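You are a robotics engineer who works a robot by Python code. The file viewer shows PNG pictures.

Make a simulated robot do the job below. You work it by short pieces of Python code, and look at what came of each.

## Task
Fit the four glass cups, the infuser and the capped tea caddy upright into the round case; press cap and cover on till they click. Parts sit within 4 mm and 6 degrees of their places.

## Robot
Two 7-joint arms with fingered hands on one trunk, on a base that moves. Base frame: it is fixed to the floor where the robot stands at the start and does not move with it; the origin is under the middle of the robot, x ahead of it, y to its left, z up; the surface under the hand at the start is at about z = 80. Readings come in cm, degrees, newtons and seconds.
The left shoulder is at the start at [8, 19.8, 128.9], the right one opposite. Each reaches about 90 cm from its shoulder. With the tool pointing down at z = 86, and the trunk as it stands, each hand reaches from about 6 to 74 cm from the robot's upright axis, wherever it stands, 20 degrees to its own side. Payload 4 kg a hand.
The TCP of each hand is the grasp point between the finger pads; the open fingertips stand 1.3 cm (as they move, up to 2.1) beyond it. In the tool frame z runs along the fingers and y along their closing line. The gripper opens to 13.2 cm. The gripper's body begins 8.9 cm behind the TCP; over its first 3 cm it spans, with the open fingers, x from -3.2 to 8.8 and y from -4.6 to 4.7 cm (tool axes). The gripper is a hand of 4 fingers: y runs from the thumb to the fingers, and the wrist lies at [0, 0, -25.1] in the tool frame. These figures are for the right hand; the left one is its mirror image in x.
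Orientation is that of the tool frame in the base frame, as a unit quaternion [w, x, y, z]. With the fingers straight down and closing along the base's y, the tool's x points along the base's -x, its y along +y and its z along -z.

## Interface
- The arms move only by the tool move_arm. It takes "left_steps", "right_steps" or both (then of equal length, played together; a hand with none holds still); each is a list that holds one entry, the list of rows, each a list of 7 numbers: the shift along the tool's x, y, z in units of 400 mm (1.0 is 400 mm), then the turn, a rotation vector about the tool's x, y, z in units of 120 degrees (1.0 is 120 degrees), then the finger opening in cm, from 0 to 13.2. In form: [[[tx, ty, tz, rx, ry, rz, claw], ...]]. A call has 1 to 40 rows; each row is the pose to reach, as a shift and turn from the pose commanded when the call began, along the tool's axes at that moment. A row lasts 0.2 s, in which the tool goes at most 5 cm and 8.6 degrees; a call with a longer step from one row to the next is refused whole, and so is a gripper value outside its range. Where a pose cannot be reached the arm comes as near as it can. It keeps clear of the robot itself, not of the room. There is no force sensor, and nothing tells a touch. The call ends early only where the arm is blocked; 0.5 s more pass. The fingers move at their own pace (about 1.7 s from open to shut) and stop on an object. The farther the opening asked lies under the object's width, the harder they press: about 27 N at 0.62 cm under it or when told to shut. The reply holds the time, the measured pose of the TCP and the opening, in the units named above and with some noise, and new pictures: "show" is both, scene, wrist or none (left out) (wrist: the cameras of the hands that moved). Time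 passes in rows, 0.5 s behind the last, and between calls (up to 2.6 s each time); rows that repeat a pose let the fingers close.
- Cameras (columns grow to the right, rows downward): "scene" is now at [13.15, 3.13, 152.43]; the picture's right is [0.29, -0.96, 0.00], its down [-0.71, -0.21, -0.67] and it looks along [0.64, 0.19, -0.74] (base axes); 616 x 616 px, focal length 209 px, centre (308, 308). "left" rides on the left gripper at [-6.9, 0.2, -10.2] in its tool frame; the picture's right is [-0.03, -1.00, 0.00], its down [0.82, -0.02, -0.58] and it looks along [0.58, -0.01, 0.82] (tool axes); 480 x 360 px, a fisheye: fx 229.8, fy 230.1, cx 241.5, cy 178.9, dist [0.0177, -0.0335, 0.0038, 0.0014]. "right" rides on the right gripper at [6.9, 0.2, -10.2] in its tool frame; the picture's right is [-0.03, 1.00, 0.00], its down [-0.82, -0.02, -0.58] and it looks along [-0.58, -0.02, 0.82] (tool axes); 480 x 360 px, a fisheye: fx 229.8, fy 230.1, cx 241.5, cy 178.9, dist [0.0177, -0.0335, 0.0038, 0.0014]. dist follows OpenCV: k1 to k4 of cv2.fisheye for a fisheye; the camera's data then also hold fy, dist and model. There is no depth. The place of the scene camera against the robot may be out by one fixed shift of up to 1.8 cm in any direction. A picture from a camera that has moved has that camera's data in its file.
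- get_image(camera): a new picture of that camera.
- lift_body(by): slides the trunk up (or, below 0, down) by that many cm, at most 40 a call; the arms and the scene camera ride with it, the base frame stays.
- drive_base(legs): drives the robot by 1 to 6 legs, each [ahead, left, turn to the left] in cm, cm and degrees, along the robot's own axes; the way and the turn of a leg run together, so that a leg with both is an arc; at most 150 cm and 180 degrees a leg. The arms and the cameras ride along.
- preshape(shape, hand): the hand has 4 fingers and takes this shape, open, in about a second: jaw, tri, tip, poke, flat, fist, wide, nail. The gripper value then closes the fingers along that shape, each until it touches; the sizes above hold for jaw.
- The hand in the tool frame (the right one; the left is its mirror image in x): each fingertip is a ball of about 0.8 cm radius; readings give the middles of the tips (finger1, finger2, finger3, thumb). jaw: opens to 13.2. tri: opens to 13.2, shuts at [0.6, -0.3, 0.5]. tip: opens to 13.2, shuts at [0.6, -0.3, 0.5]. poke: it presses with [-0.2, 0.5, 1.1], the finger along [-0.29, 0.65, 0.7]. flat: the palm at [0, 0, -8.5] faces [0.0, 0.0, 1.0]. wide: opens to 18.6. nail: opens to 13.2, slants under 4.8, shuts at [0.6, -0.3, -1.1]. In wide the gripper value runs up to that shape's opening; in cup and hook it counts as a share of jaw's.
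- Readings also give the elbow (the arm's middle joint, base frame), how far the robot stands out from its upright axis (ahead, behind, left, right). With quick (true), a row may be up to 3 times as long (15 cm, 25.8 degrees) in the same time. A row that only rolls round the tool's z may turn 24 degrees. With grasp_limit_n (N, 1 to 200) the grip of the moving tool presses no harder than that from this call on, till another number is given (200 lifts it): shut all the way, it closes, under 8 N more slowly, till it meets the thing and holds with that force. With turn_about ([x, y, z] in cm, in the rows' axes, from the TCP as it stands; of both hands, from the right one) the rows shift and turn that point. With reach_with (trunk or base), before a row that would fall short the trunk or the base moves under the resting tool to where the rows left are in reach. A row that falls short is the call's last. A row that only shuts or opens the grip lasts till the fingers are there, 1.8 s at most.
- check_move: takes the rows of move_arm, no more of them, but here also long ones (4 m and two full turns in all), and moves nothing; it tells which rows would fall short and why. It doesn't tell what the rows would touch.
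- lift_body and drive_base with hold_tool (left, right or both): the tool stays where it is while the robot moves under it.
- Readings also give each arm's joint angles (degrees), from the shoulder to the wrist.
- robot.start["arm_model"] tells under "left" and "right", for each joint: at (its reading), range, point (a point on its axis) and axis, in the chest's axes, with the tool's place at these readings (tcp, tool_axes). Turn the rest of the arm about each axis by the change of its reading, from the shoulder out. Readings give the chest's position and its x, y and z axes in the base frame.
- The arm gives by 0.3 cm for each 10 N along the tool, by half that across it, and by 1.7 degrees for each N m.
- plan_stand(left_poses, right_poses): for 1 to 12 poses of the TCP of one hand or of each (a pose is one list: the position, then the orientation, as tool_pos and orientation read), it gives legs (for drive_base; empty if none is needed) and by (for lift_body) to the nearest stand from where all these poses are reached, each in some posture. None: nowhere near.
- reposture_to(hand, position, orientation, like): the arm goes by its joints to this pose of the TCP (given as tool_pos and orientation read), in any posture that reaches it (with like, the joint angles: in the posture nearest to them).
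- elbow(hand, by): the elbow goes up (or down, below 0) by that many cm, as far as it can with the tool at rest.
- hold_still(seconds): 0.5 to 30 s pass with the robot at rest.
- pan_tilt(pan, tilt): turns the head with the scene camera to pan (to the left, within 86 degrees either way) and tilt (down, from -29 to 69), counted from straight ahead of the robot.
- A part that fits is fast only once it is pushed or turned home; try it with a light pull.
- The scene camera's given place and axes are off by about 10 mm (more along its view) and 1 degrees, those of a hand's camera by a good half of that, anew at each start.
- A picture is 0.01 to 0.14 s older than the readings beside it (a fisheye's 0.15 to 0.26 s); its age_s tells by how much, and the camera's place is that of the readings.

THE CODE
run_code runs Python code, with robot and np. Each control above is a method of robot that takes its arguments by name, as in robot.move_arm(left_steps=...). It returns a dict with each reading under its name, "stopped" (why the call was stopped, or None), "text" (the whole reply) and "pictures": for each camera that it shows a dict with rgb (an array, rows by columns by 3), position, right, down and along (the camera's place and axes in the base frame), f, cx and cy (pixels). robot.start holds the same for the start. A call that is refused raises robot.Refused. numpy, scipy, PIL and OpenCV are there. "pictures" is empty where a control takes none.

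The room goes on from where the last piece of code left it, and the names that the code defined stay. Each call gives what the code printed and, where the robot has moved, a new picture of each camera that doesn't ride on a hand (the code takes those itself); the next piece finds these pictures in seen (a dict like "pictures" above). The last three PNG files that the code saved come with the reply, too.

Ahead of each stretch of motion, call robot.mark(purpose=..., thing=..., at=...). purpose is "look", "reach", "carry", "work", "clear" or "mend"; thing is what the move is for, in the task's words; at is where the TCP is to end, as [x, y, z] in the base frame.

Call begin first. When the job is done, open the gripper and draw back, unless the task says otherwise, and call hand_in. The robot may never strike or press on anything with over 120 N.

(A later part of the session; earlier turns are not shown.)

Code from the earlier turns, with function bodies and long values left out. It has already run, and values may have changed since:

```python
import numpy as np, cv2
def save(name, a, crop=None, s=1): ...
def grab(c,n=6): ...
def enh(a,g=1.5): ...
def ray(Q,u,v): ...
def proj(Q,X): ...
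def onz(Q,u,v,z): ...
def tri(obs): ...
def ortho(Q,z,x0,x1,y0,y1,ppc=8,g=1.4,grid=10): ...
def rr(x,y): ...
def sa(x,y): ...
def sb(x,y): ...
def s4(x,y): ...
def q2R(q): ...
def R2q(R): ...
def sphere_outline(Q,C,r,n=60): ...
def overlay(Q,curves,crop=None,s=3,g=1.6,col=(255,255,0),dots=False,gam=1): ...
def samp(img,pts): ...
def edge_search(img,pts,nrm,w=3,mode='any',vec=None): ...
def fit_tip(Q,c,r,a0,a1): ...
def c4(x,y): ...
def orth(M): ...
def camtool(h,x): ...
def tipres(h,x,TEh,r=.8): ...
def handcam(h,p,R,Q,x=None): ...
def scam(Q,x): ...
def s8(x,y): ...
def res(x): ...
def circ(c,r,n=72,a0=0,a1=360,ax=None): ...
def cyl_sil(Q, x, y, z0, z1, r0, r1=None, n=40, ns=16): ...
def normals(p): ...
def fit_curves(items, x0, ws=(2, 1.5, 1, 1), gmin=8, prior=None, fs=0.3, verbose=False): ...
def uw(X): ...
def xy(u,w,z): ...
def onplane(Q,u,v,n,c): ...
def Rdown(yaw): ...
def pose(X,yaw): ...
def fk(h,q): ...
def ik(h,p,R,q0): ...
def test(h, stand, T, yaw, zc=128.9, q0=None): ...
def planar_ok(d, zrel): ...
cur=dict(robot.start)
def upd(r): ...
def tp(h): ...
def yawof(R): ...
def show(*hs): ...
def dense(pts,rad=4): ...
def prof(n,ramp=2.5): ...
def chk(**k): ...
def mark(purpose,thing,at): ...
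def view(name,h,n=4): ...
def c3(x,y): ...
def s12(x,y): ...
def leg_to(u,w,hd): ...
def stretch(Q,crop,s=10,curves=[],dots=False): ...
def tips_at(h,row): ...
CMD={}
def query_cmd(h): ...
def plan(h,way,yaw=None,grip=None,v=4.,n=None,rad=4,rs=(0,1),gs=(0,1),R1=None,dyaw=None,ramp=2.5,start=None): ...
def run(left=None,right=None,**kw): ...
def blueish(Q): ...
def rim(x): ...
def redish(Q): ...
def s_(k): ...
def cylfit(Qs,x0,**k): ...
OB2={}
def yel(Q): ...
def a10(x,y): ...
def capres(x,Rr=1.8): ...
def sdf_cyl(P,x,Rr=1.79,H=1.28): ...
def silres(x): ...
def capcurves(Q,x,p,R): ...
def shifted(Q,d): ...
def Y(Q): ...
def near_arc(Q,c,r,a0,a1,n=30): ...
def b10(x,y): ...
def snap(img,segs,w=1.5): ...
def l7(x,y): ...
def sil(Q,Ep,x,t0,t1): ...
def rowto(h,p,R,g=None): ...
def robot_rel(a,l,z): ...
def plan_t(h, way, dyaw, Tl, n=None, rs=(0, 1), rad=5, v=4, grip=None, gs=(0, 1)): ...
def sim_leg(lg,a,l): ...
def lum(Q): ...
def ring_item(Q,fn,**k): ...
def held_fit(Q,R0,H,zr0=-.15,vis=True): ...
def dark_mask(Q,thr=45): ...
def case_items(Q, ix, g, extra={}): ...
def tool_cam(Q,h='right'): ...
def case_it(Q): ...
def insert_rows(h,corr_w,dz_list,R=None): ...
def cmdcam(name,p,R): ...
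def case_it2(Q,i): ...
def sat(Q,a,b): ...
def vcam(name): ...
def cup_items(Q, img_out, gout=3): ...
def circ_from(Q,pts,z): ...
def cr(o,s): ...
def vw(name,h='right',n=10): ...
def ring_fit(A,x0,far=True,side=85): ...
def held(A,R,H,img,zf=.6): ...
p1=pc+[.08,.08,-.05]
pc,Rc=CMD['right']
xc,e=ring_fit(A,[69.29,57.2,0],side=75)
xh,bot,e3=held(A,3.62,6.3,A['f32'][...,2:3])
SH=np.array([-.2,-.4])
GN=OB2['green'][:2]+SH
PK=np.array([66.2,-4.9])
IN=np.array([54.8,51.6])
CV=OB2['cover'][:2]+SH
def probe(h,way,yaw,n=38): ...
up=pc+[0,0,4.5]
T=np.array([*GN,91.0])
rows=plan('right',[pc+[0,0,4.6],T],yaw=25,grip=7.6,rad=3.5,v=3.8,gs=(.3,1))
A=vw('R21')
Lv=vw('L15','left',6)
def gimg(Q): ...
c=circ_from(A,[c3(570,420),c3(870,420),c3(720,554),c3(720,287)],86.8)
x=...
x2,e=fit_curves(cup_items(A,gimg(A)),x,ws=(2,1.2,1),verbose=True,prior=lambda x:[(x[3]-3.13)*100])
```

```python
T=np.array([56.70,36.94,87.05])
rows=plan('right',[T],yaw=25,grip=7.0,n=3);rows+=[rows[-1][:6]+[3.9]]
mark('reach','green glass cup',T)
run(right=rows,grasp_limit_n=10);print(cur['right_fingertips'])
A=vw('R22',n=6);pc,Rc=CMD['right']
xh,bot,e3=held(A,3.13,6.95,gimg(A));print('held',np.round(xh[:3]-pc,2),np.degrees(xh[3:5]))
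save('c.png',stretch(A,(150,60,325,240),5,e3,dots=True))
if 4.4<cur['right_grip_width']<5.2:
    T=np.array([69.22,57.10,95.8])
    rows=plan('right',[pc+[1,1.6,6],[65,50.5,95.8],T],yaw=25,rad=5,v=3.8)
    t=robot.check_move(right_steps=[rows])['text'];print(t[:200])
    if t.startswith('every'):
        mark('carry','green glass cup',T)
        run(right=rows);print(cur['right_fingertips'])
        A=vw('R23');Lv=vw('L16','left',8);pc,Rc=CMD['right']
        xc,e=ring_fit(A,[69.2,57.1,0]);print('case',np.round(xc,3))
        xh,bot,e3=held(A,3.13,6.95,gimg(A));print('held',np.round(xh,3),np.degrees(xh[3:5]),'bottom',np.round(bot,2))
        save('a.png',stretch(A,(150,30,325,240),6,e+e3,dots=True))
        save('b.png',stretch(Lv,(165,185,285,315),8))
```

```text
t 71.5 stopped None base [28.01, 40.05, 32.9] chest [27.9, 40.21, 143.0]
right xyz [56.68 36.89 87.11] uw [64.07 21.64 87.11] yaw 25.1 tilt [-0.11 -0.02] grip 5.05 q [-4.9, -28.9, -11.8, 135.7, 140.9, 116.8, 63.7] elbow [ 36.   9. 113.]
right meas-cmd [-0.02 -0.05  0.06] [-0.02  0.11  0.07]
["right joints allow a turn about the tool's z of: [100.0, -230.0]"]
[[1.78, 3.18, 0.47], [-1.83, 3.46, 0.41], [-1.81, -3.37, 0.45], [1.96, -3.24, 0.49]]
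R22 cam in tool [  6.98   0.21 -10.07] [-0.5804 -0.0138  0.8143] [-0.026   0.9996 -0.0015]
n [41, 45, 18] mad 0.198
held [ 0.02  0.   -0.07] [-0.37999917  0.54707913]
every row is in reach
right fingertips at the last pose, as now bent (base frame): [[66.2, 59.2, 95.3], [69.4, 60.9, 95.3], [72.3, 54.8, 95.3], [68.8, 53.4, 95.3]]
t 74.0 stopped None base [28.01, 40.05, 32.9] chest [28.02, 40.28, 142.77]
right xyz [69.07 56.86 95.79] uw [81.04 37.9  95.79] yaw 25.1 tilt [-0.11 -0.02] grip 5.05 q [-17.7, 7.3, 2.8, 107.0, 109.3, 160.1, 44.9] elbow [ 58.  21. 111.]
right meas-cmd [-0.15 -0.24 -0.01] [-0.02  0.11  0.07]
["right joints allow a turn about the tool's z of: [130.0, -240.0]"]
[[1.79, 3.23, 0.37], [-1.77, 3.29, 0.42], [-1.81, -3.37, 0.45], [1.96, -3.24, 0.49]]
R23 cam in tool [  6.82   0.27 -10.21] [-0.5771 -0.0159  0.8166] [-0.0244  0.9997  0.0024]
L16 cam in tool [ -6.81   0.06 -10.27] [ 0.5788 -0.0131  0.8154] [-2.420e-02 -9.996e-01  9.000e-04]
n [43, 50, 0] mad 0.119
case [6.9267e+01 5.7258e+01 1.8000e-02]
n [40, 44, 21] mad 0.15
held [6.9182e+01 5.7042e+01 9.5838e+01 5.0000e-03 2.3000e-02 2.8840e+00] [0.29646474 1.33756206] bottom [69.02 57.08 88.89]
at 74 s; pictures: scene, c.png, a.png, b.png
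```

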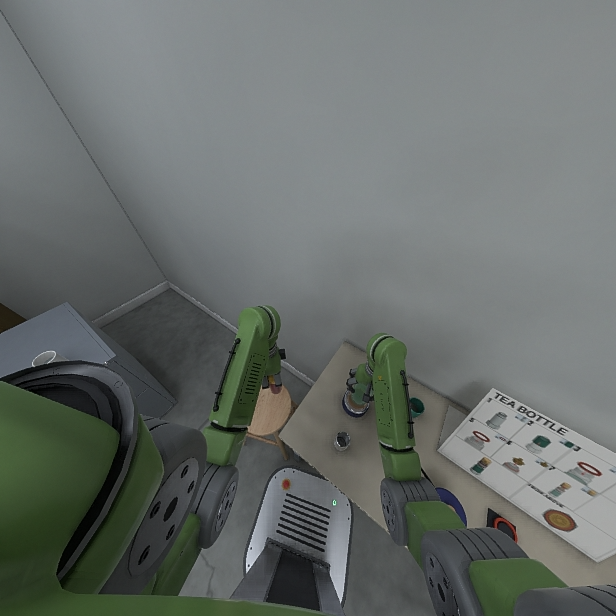

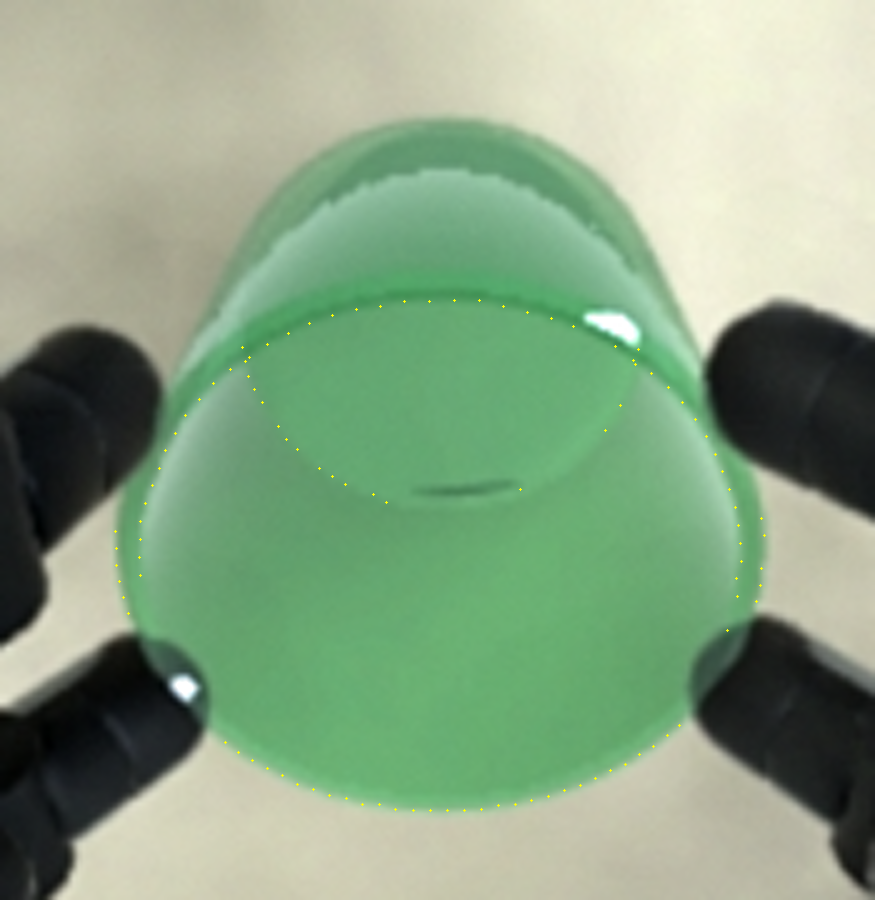

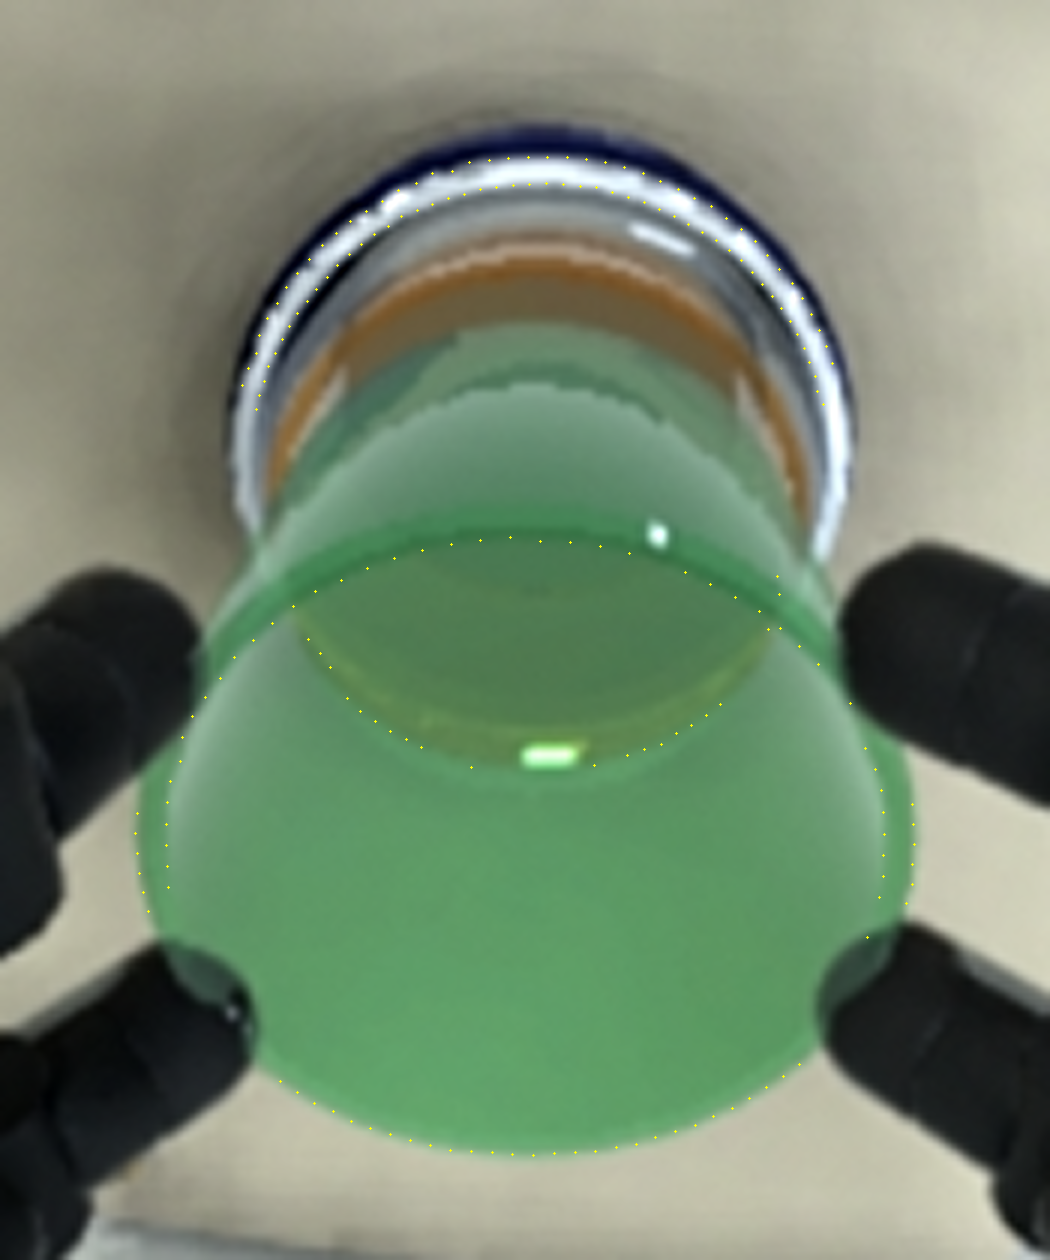

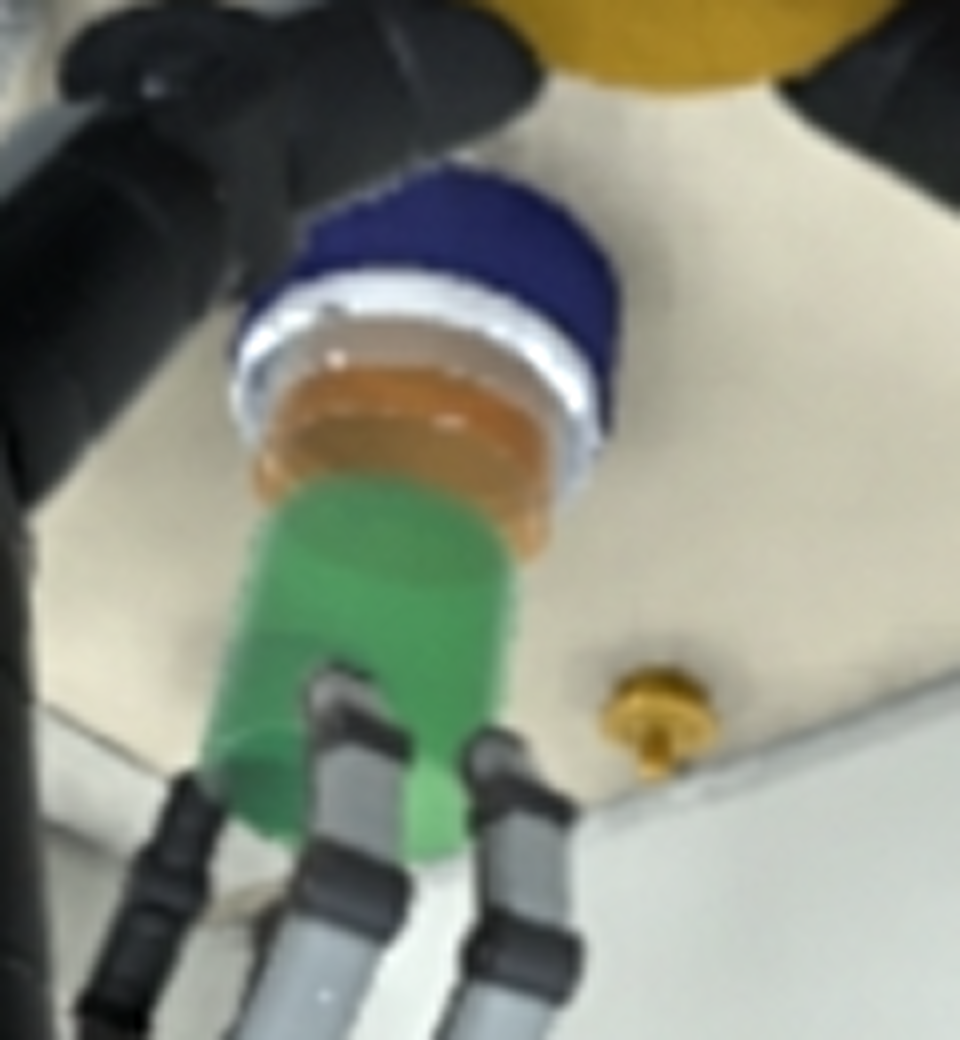

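```python
xo,e=fit_curves([(A,lambda x:near_arc(A,np.array([x[0],x[1],87.4]),3.38,-85,85,50),dict(gmin=3))],[69.21,57.19],ws=(2,1.2,1),verbose=True);print('orange',xo)
corr=np.array([.05,.13,0])
rows=insert_rows('right',corr,[.4,1.0,1.7,2.7,3.9,5.1,6.1,6.8,7.1])
mark('carry','green glass cup',CMD['right'][0]+corr+[0,0,-7.1])
run(right=rows);print(cur['right_fingertips'])
A=vw('R24');pc,Rc=CMD['right']
xc,e=ring_fit(A,[69.27,57.2,0],side=65,far=False);print('case',np.round(xc,3))
xh,bot,e3=held(A,3.13,6.95,gimg(A));print('held',np.round(xh,3),np.degrees(xh[3:5]),'bottom',np.round(bot,2),'cmd',pc)
save('a.png',stretch(A,(140,30,335,250),6,e+e3,dots=True))
```

```text
n [45] mad 0.212
orange [69.24217138 57.18649176]
t 76.2 stopped None base [28.01, 40.05, 32.9] chest [28.03, 40.29, 142.77]
right xyz [69.23 57.09 88.78] uw [81.25 38.08 88.78] yaw 25.1 tilt [-0.11 -0.02] grip 5.05 q [-17.8, 9.2, -6.3, 101.6, 131.8, 131.8, 67.4] elbow [ 56.  20. 110.]
right meas-cmd [-0.04 -0.14  0.08] [-0.02  0.11  0.07]
["right joints allow a turn about the tool's z of: [100.0, -240.0]"]
[[1.79, 3.23, 0.37], [-1.77, 3.29, 0.42], [-1.79, -3.28, 0.52], [1.96, -3.24, 0.49]]
R24 cam in tool [ 6.86  0.23 -9.91] [-0.5795 -0.0144  0.8149] [-2.440e-02  9.997e-01  3.000e-04]
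n [40, 50] mad 0.196
case [6.9303e+01 5.7244e+01 3.0000e-02]
n [28, 47, 25] mad 0.188
held [6.9381e+01 5.7237e+01 8.8532e+01 9.0000e-03 1.0000e-03 2.9560e+00] [0.53510004 0.06198252] bottom [69.37 57.3  81.58] cmd [69.27 57.23 88.7 ]
at 76 s; pictures: scene, a.png
```

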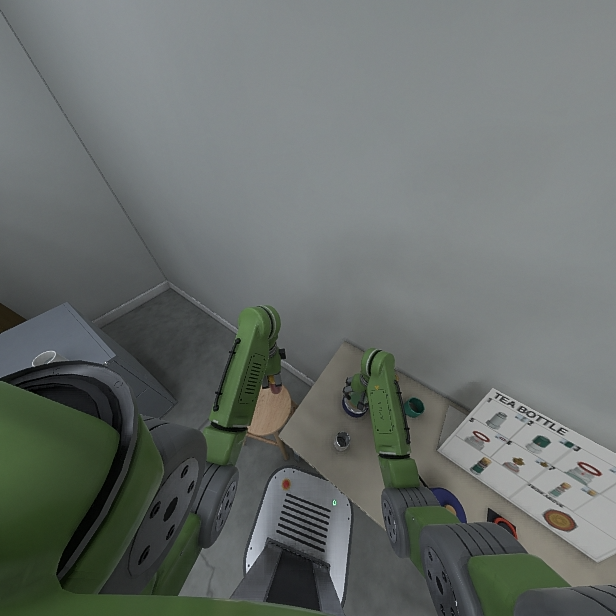

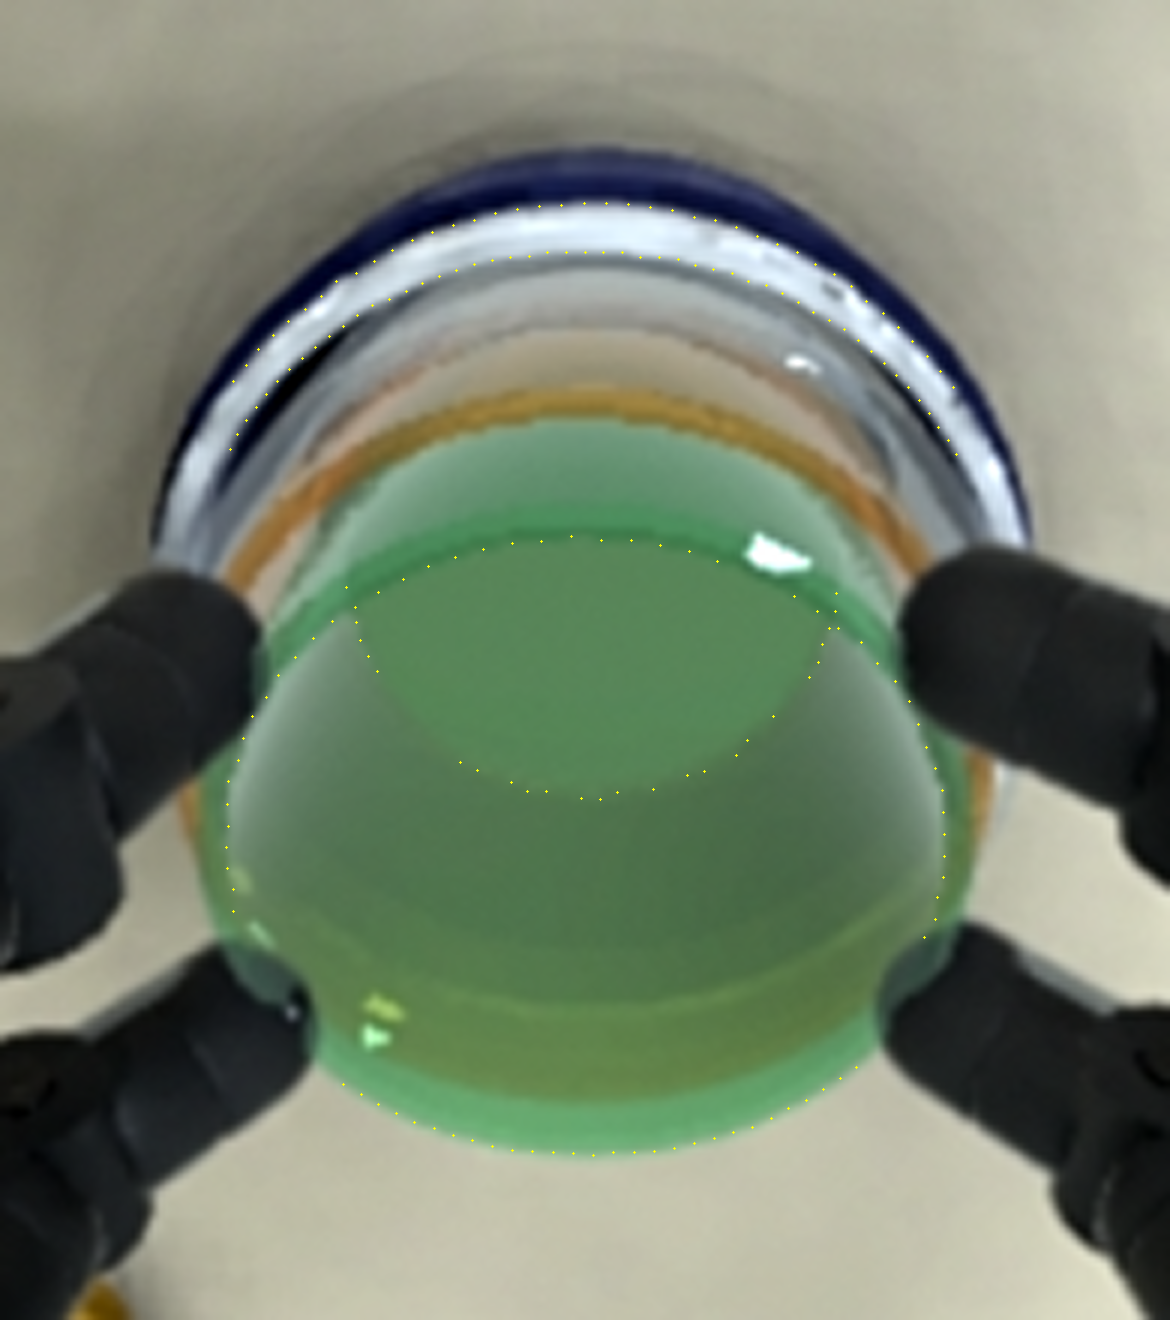

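```python
mark('clear','green glass cup',pc)
run(right=[rowto('right',pc,Rc,7.0)]);print(cur['right_fingertips'])
A=vw('R25',n=8)
xc,e=ring_fit(A,[69.3,57.24,0],side=80,far=False);print('case',np.round(xc,3))
xh,bot,e3=held(A,3.13,6.95,gimg(A));print('green',np.round(xh,3),np.degrees(xh[3:5]));GREEN=xh
save('a.png',stretch(A,(140,30,335,250),5,e+e3,dots=True))
T=np.array([*PK,92.0])
rows=plan('right',[pc+[0,0,6],xy(72,6,96),T+[0,0,2.5],T],yaw=25,grip=6.8,rad=5,v=4.6)
t=robot.check_move(right_steps=[rows])['text'];print(len(rows),t[:200])
if t.startswith('every') and cur['right_grip_width']>6.5:
    mark('reach','pink glass cup',T)
    run(right=rows)
    A=vw('R26')
    save('b.png',overlay(A,[proj(A,circ([*PK,87.6],2.63))],None,3,1.6,dots=True))
```

```text
t 77.5 stopped None base [28.01, 40.05, 32.9] chest [28.02, 40.29, 142.77]
right xyz [69.24 57.1  88.76] uw [81.26 38.09 88.76] yaw 25.1 tilt [-0.11 -0.02] grip 6.87 q [-17.8, 9.1, -6.3, 101.6, 131.9, 131.6, 67.5] elbow [ 56.  20. 110.]
right meas-cmd [-0.03 -0.13  0.06] [-0.02  0.11  0.07]
["right joints allow a turn about the tool's z of: [100.0, -240.0]"]
[[1.86, 4.18, 0.46], [-1.77, 4.32, 0.57], [-1.82, -4.28, 0.47], [1.92, -4.21, 0.5]]
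R25 cam in tool [ 6.87  0.23 -9.91] [-0.5798 -0.0139  0.8146] [-2.410e-02  9.997e-01 -1.000e-04]
n [36, 50] mad 0.193
case [69.316 57.238  0.142]
n [40, 45, 24] mad 0.223
green [6.9328e+01 5.7217e+01 8.8382e+01 6.0000e-03 0.0000e+00 2.9560e+00] [0.36155076 0.00494249]
18 every row is in reach
right fingertips at the last pose, as now bent (base frame): [[62.8, -1.9, 91.5], [66.0, -0.3, 91.5], [69.6, -8.1, 91.5], [66.2, -9.5, 91.5]]
t 82.3 stopped None base [28.01, 40.05, 32.9] chest [28.04, 40.24, 142.93]
right xyz [66.26 -5.02 91.82] uw [ 62.93 -21.34  91.82] yaw 25.1 tilt [-0.14  0.09] grip 6.77 q [90.5, 1.3, 15.7, 91.1, 127.3, 138.4, -45.4] elbow [ 53.   7. 111.]
right meas-cmd [ 0.06 -0.12 -0.18] [0.09 0.14 0.07]
["right joints allow a turn about the tool's z of: [220.0, -130.0]"]
R26 cam in tool [  6.93   0.44 -10.26] [-0.5766 -0.0157  0.8169] [-2.570e-02  9.997e-01  9.000e-04]
at 82 s; pictures: scene, a.png, b.png
```

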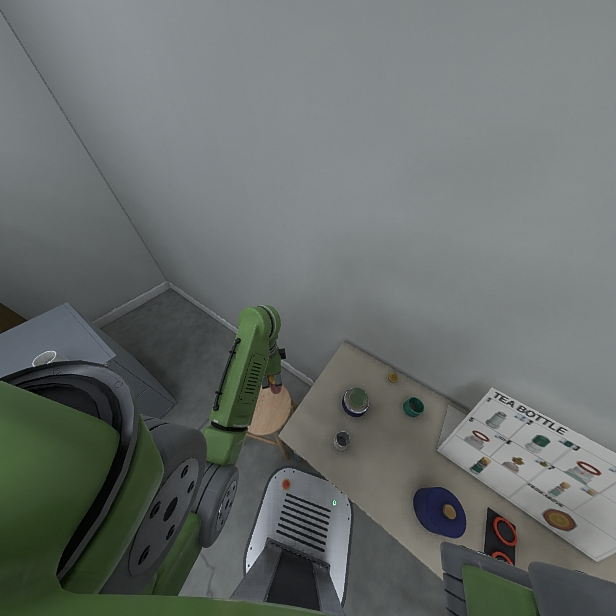

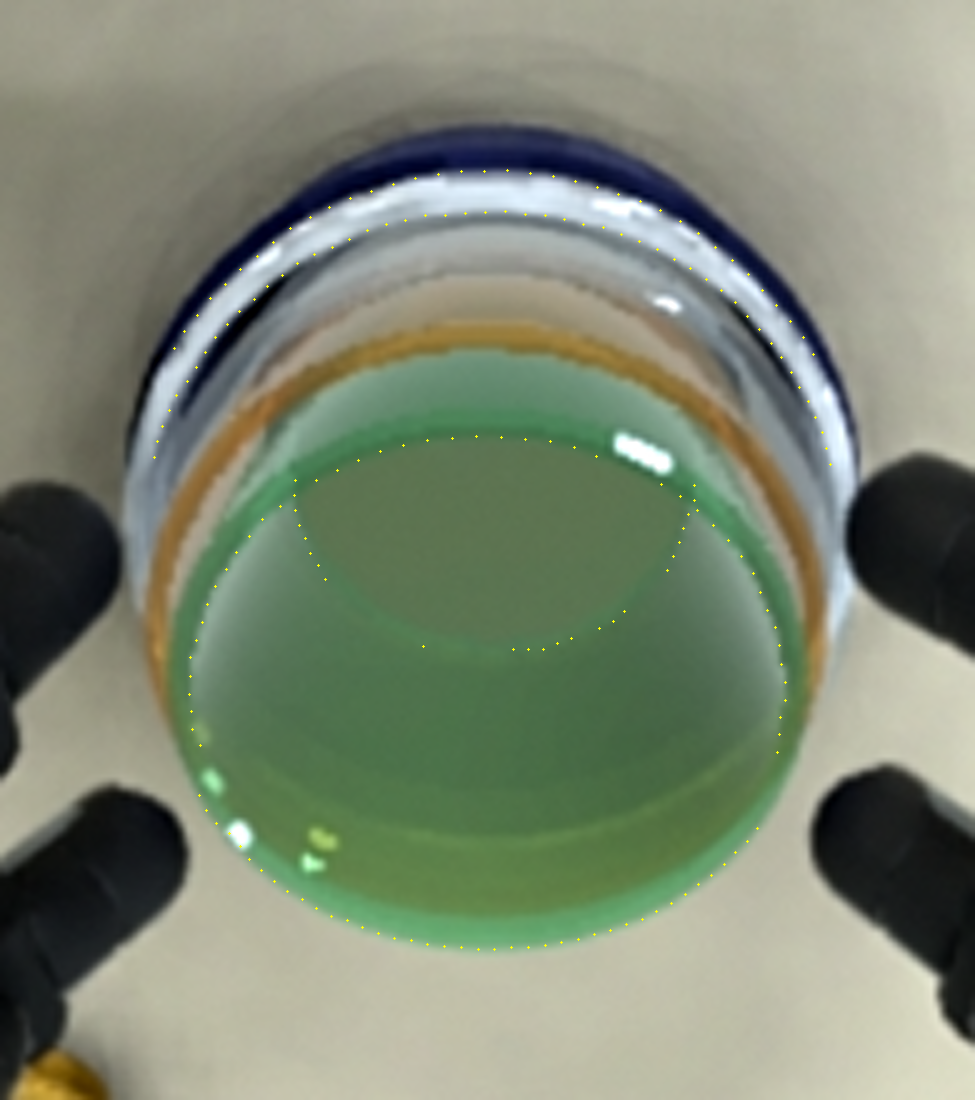

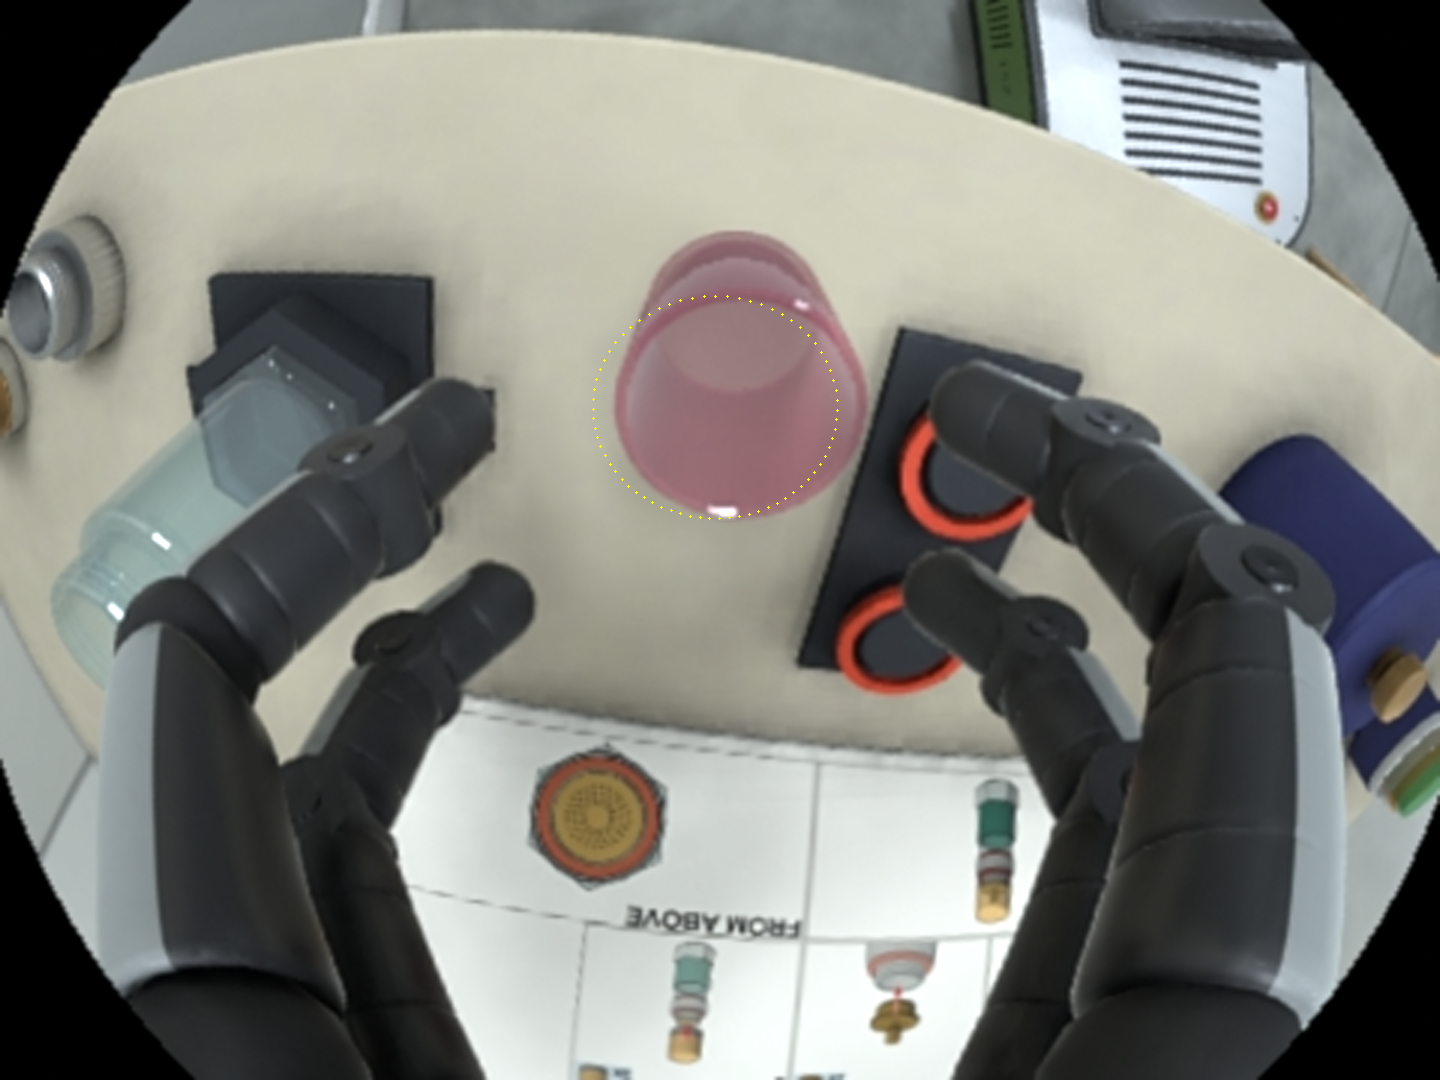

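```python
def pimg(Q): return Q['f32'][...,1:2]
c=circ_from(A,[c3(615,405),c3(867,405),c3(741,521),c3(741,292)],87.6);print(c)
x,e=fit_curves(cup_items(A,pimg(A)),[c[0],c[1],87.6,c[2],c[2]-.25,80.65],ws=(3,2,1.2,1),verbose=True,prior=lambda x:[(x[5]-80.65)*100]);print(np.round(x,3));PKx=x
x2,e=fit_curves(cup_items(A,pimg(A)),x,ws=(2,1.2,1),verbose=True,prior=lambda x:[(x[3]-2.64)*100]);print(np.round(x2,3))
save('a.png',stretch(A,(190,68,305,185),9,e,dots=True))
```

```text
[65.97710395 -4.37308755  2.71439717]
n [57, 48, 32] mad 0.132
[65.89  -4.429 87.634  2.706  2.456 80.65 ]
n [57, 48, 32] mad 0.124
[65.756 -4.5   87.961  2.64   2.396 81.152]
at 82 s; pictures: a.png
```

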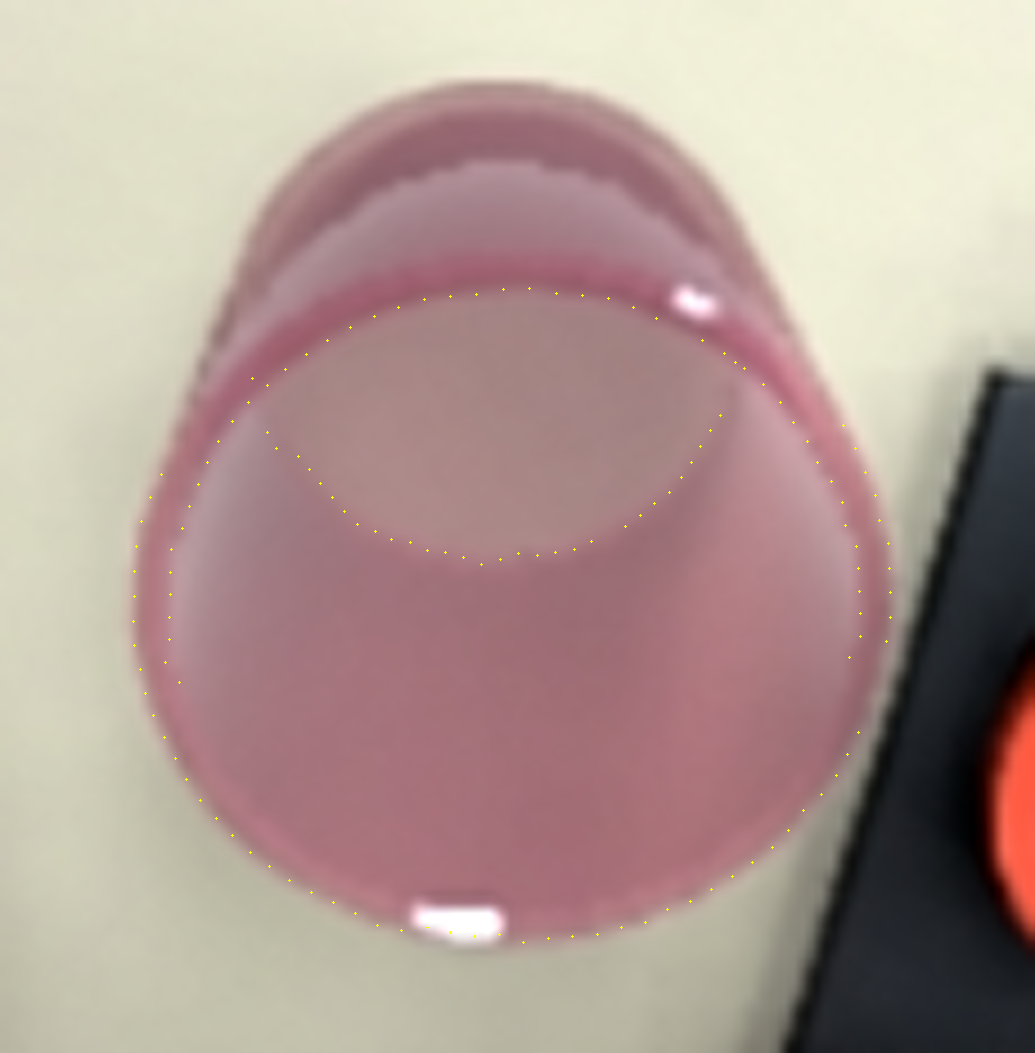

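```python
T=np.array([65.83,-4.47,87.68])
rows=plan('right',[T],yaw=25,grip=6.0,n=3);rows+=[rows[-1][:6]+[2.9]]
mark('reach','pink glass cup',T)
run(right=rows,grasp_limit_n=9);print(cur['right_fingertips'])
A=vw('R27',n=8);pc,Rc=CMD['right']
xh,bot,e3=held(A,2.67,7.5,pimg(A));print('held',np.round(xh[:3]-pc,2),np.degrees(xh[3:5]),xh[5]);PKH=xh[:3]-pc
save('c.png',stretch(A,(160,60,320,235),6,e3,dots=True))
if 3.3<cur['right_grip_width']<4.3:
    T=np.array([69.28,57.22,97.55])
    rows=plan('right',[pc+[1.5,1,9.5],xy(78,4,98),T],yaw=25,rad=8,v=4.4)
    t=robot.check_move(right_steps=[rows])['text'];print(len(rows),t[:200])
    if t.startswith('every'):
        mark('carry','pink glass cup',T)
        run(right=rows);print(cur['right_fingertips'])
        A=vw('R28');Lv=vw('L17','left',8);pc,Rc=CMD['right']
        xc,e=ring_fit(A,[69.27,57.2,0],far=False);print('case',np.round(xc,3))
        xg,e2=fit_curves([(A,lambda x:near_arc(A,np.array([x[0],x[1],88.58]),2.9,-80,80,50),dict(gmin=3))],xc[:2],ws=(2,1.2,1),verbose=True);print('green',xg)
        xh,bot,e3=held(A,2.67,7.5,pimg(A));print('held',np.round(xh[:3]-pc,2),np.degrees(xh[3:5]),xh[5],'bottom',np.round(bot,2))
        save('a.png',stretch(A,(160,30,320,235),6,e+e2+e3,dots=True))
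        save('b.png',stretch(Lv,(165,185,285,320),8))
```

```text
t 84.4 stopped None base [28.01, 40.05, 32.9] chest [28.05, 40.22, 142.93]
right xyz [65.8  -4.33 87.65] uw [ 62.66 -20.56  87.65] yaw 25.1 tilt [-0.14  0.09] grip 4.24 q [90.6, 2.1, 10.1, 88.9, 135.4, 126.2, -37.4] elbow [ 53.   9. 111.]
right meas-cmd [-0.03  0.14 -0.03] [0.09 0.14 0.07]
["right joints allow a turn about the tool's z of: [210.0, -140.0]"]
[[1.81, 2.71, 0.36], [-1.83, 2.8, 0.49], [-1.78, -2.89, 0.46], [1.76, -2.76, 0.41]]
R27 cam in tool [  6.96   0.12 -10.01] [-0.5786 -0.0141  0.8155] [-2.540e-02  9.997e-01 -7.000e-04]
n [32, 44, 28] mad 0.189
held [ 0.05 -0.04 -0.11] [0.0872913  0.28195621] 2.4730354822999026
19 every row is in reach
right fingertips at the last pose, as now bent (base frame): [[66.5, 58.9, 97.2], [69.7, 60.5, 97.1], [72.1, 55.3, 97.1], [68.8, 54.0, 97.2]]
t 89.4 stopped None base [28.01, 40.05, 32.9] chest [27.99, 40.39, 142.93]
right xyz [69.43 57.21 97.66] uw [81.48 38.15 97.66] yaw 25.0 tilt [0. 0.] grip 4.19 q [-17.7, -1.3, 22.2, 97.0, 106.7, 162.9, 42.2] elbow [ 58.  21. 112.]
right meas-cmd [ 0.15 -0.01  0.11] [-0.   -0.   -0.04]
["right joints allow a turn about the tool's z of: [130.0, -250.0]"]
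[[1.81, 2.71, 0.36], [-1.86, 2.76, 0.46], [-1.79, -2.76, 0.49], [1.92, -2.7, 0.47]]
R28 cam in tool [  7.12   0.18 -10.2 ] [-0.5775 -0.0138  0.8162] [-0.0239  0.9997  0.    ]
L17 cam in tool [ -6.93  -0.02 -10.18] [ 0.5787 -0.013   0.8154] [-0.0242 -0.9996  0.0011]
n [50, 49] mad 0.195
case [6.9177e+01 5.7179e+01 1.7000e-02]
n [47] mad 0.189
green [69.14024732 57.12571935]
n [39, 34, 28] mad 0.201
held [-0.13 -0.13  0.03] [ 1.37313059 -1.27920905] 2.400265013263642 bottom [69.32 57.27 90.09]
at 89 s; pictures: scene, c.png, a.png, b.png
```

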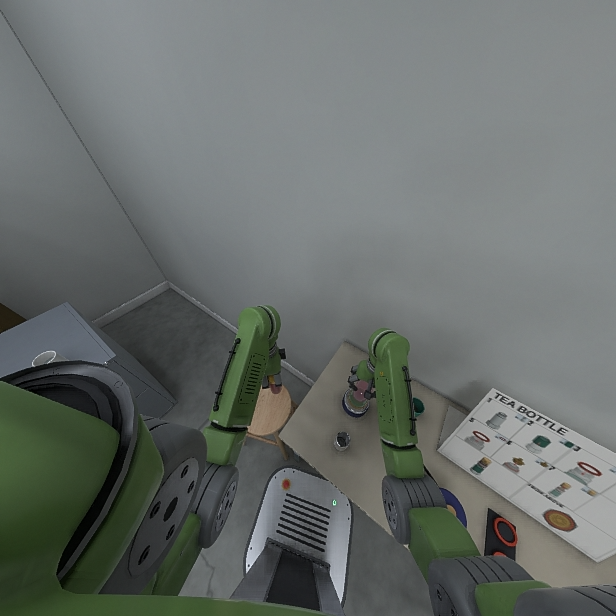

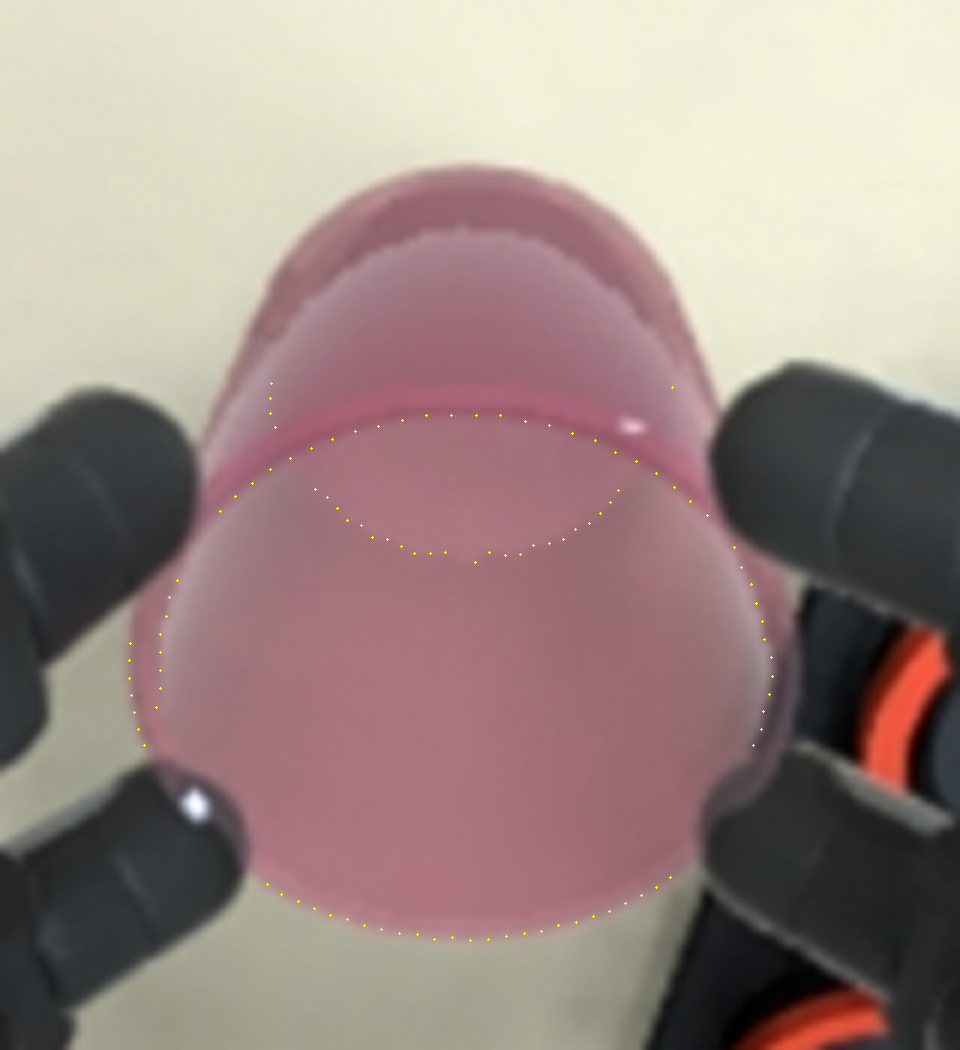

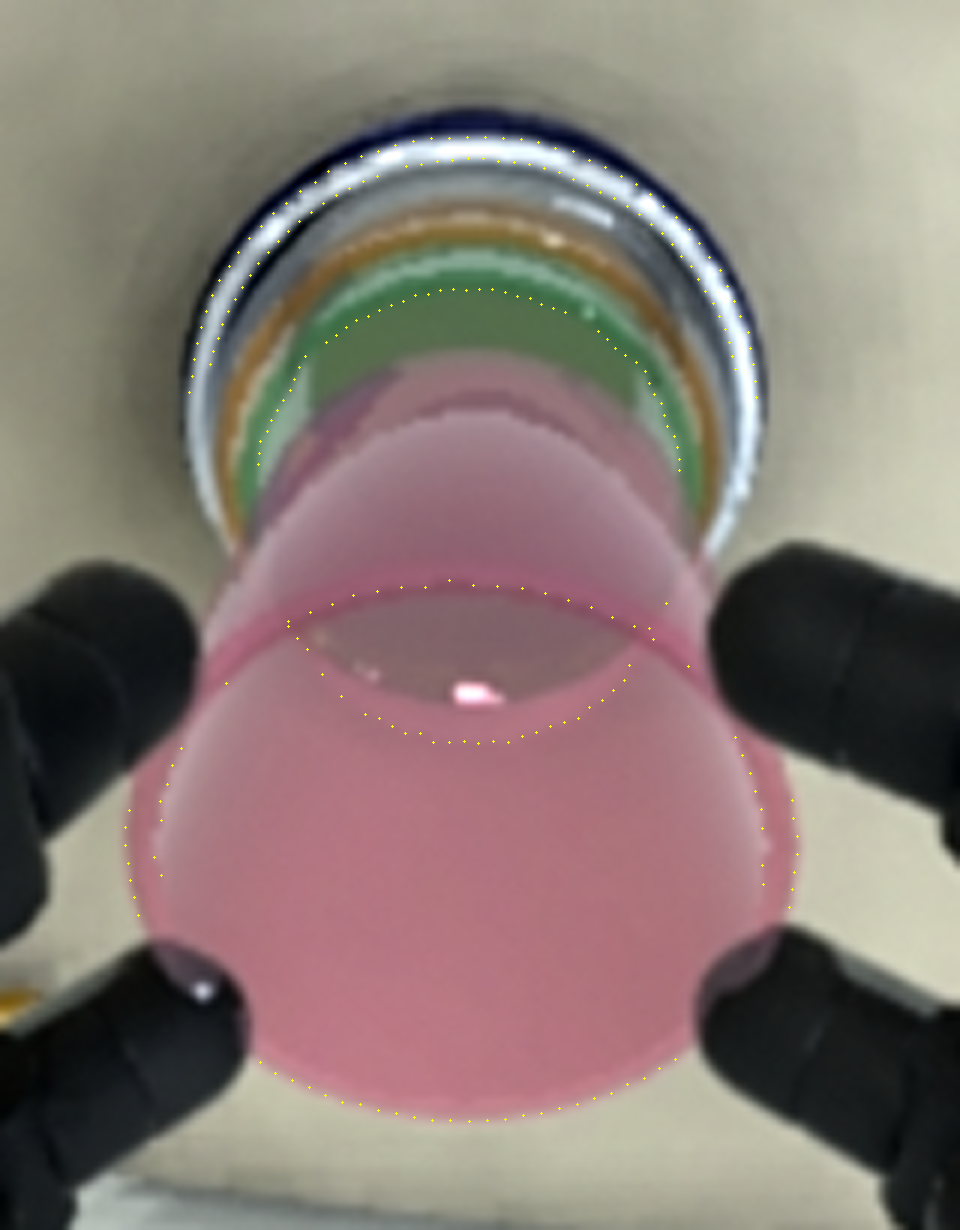

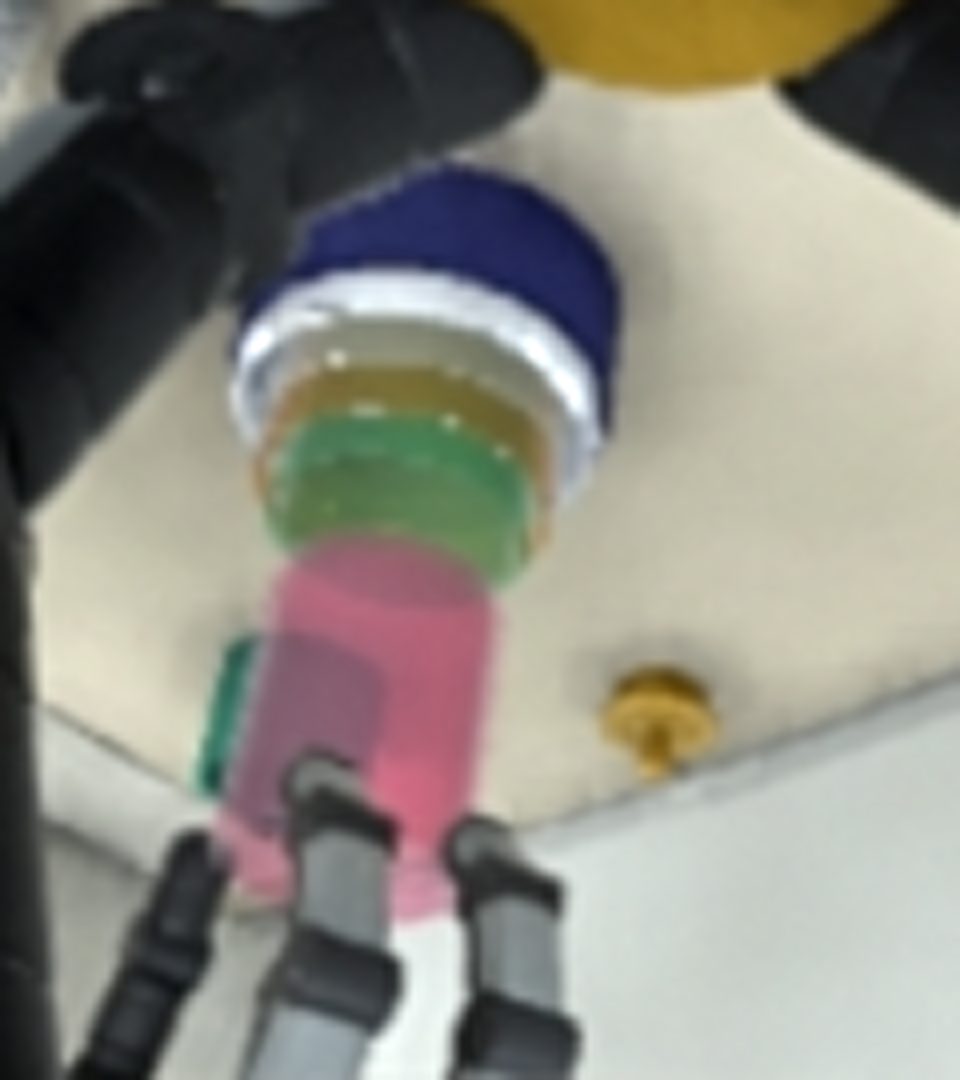

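```python
p0,Rc=CMD['right'];corr=np.array([-.16,-.09,0])
rows=[rowto('right',p0+corr*a+[0,0,-d],Rc) for d,a in [(.4,1),(1,1),(1.7,1),(2.8,1),(4.1,.85),(5.4,.7),(6.5,.55),(7.3,.45),(7.63,.4)]]
mark('carry','pink glass cup',p0+corr*.4+[0,0,-7.63])
run(right=rows);print(cur['right_fingertips'])
A=vw('R29');pc,Rc=CMD['right']
xc,e=ring_fit(A,[69.27,57.2,0],side=70,far=False);print('case',np.round(xc,3))
xh,bot,e3=held(A,2.67,7.5,pimg(A));print('held',np.round(xh,3),np.degrees(xh[3:5]),'bottom',np.round(bot,2),'cmd',pc)
save('a.png',stretch(A,(145,30,335,235),6,e+e3,dots=True))
```

```text
t 91.6 stopped None base [28.01, 40.05, 32.9] chest [27.99, 40.4, 142.93]
right xyz [69.04 57.13 89.81] uw [81.08 38.17 89.81] yaw 25.1 tilt [-0.09 -0.14] grip 4.18 q [-17.8, 4.3, 4.0, 97.7, 130.1, 134.4, 65.7] elbow [ 57.  20. 110.]
right meas-cmd [-0.18 -0.05 -0.11] [-0.14  0.09  0.07]
["right joints allow a turn about the tool's z of: [100.0, -240.0]"]
[[1.81, 2.71, 0.36], [-1.86, 2.76, 0.46], [-1.79, -2.76, 0.49], [1.92, -2.7, 0.47]]
R29 cam in tool [  6.85   0.11 -10.1 ] [-0.5778 -0.0142  0.816 ] [-2.480e-02  9.997e-01 -3.000e-04]
n [40, 50] mad 0.108
case [6.9296e+01 5.7194e+01 1.9000e-02]
n [35, 42, 31] mad 0.234
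held [ 6.9083e+01  5.7052e+01  8.9954e+01  1.8000e-02 -2.2000e-02  2.4150e+00] [ 1.03079856 -1.25760868] bottom [69.25 57.19 82.46] cmd [69.216 57.184 89.92 ]
at 92 s; pictures: scene, a.png
```

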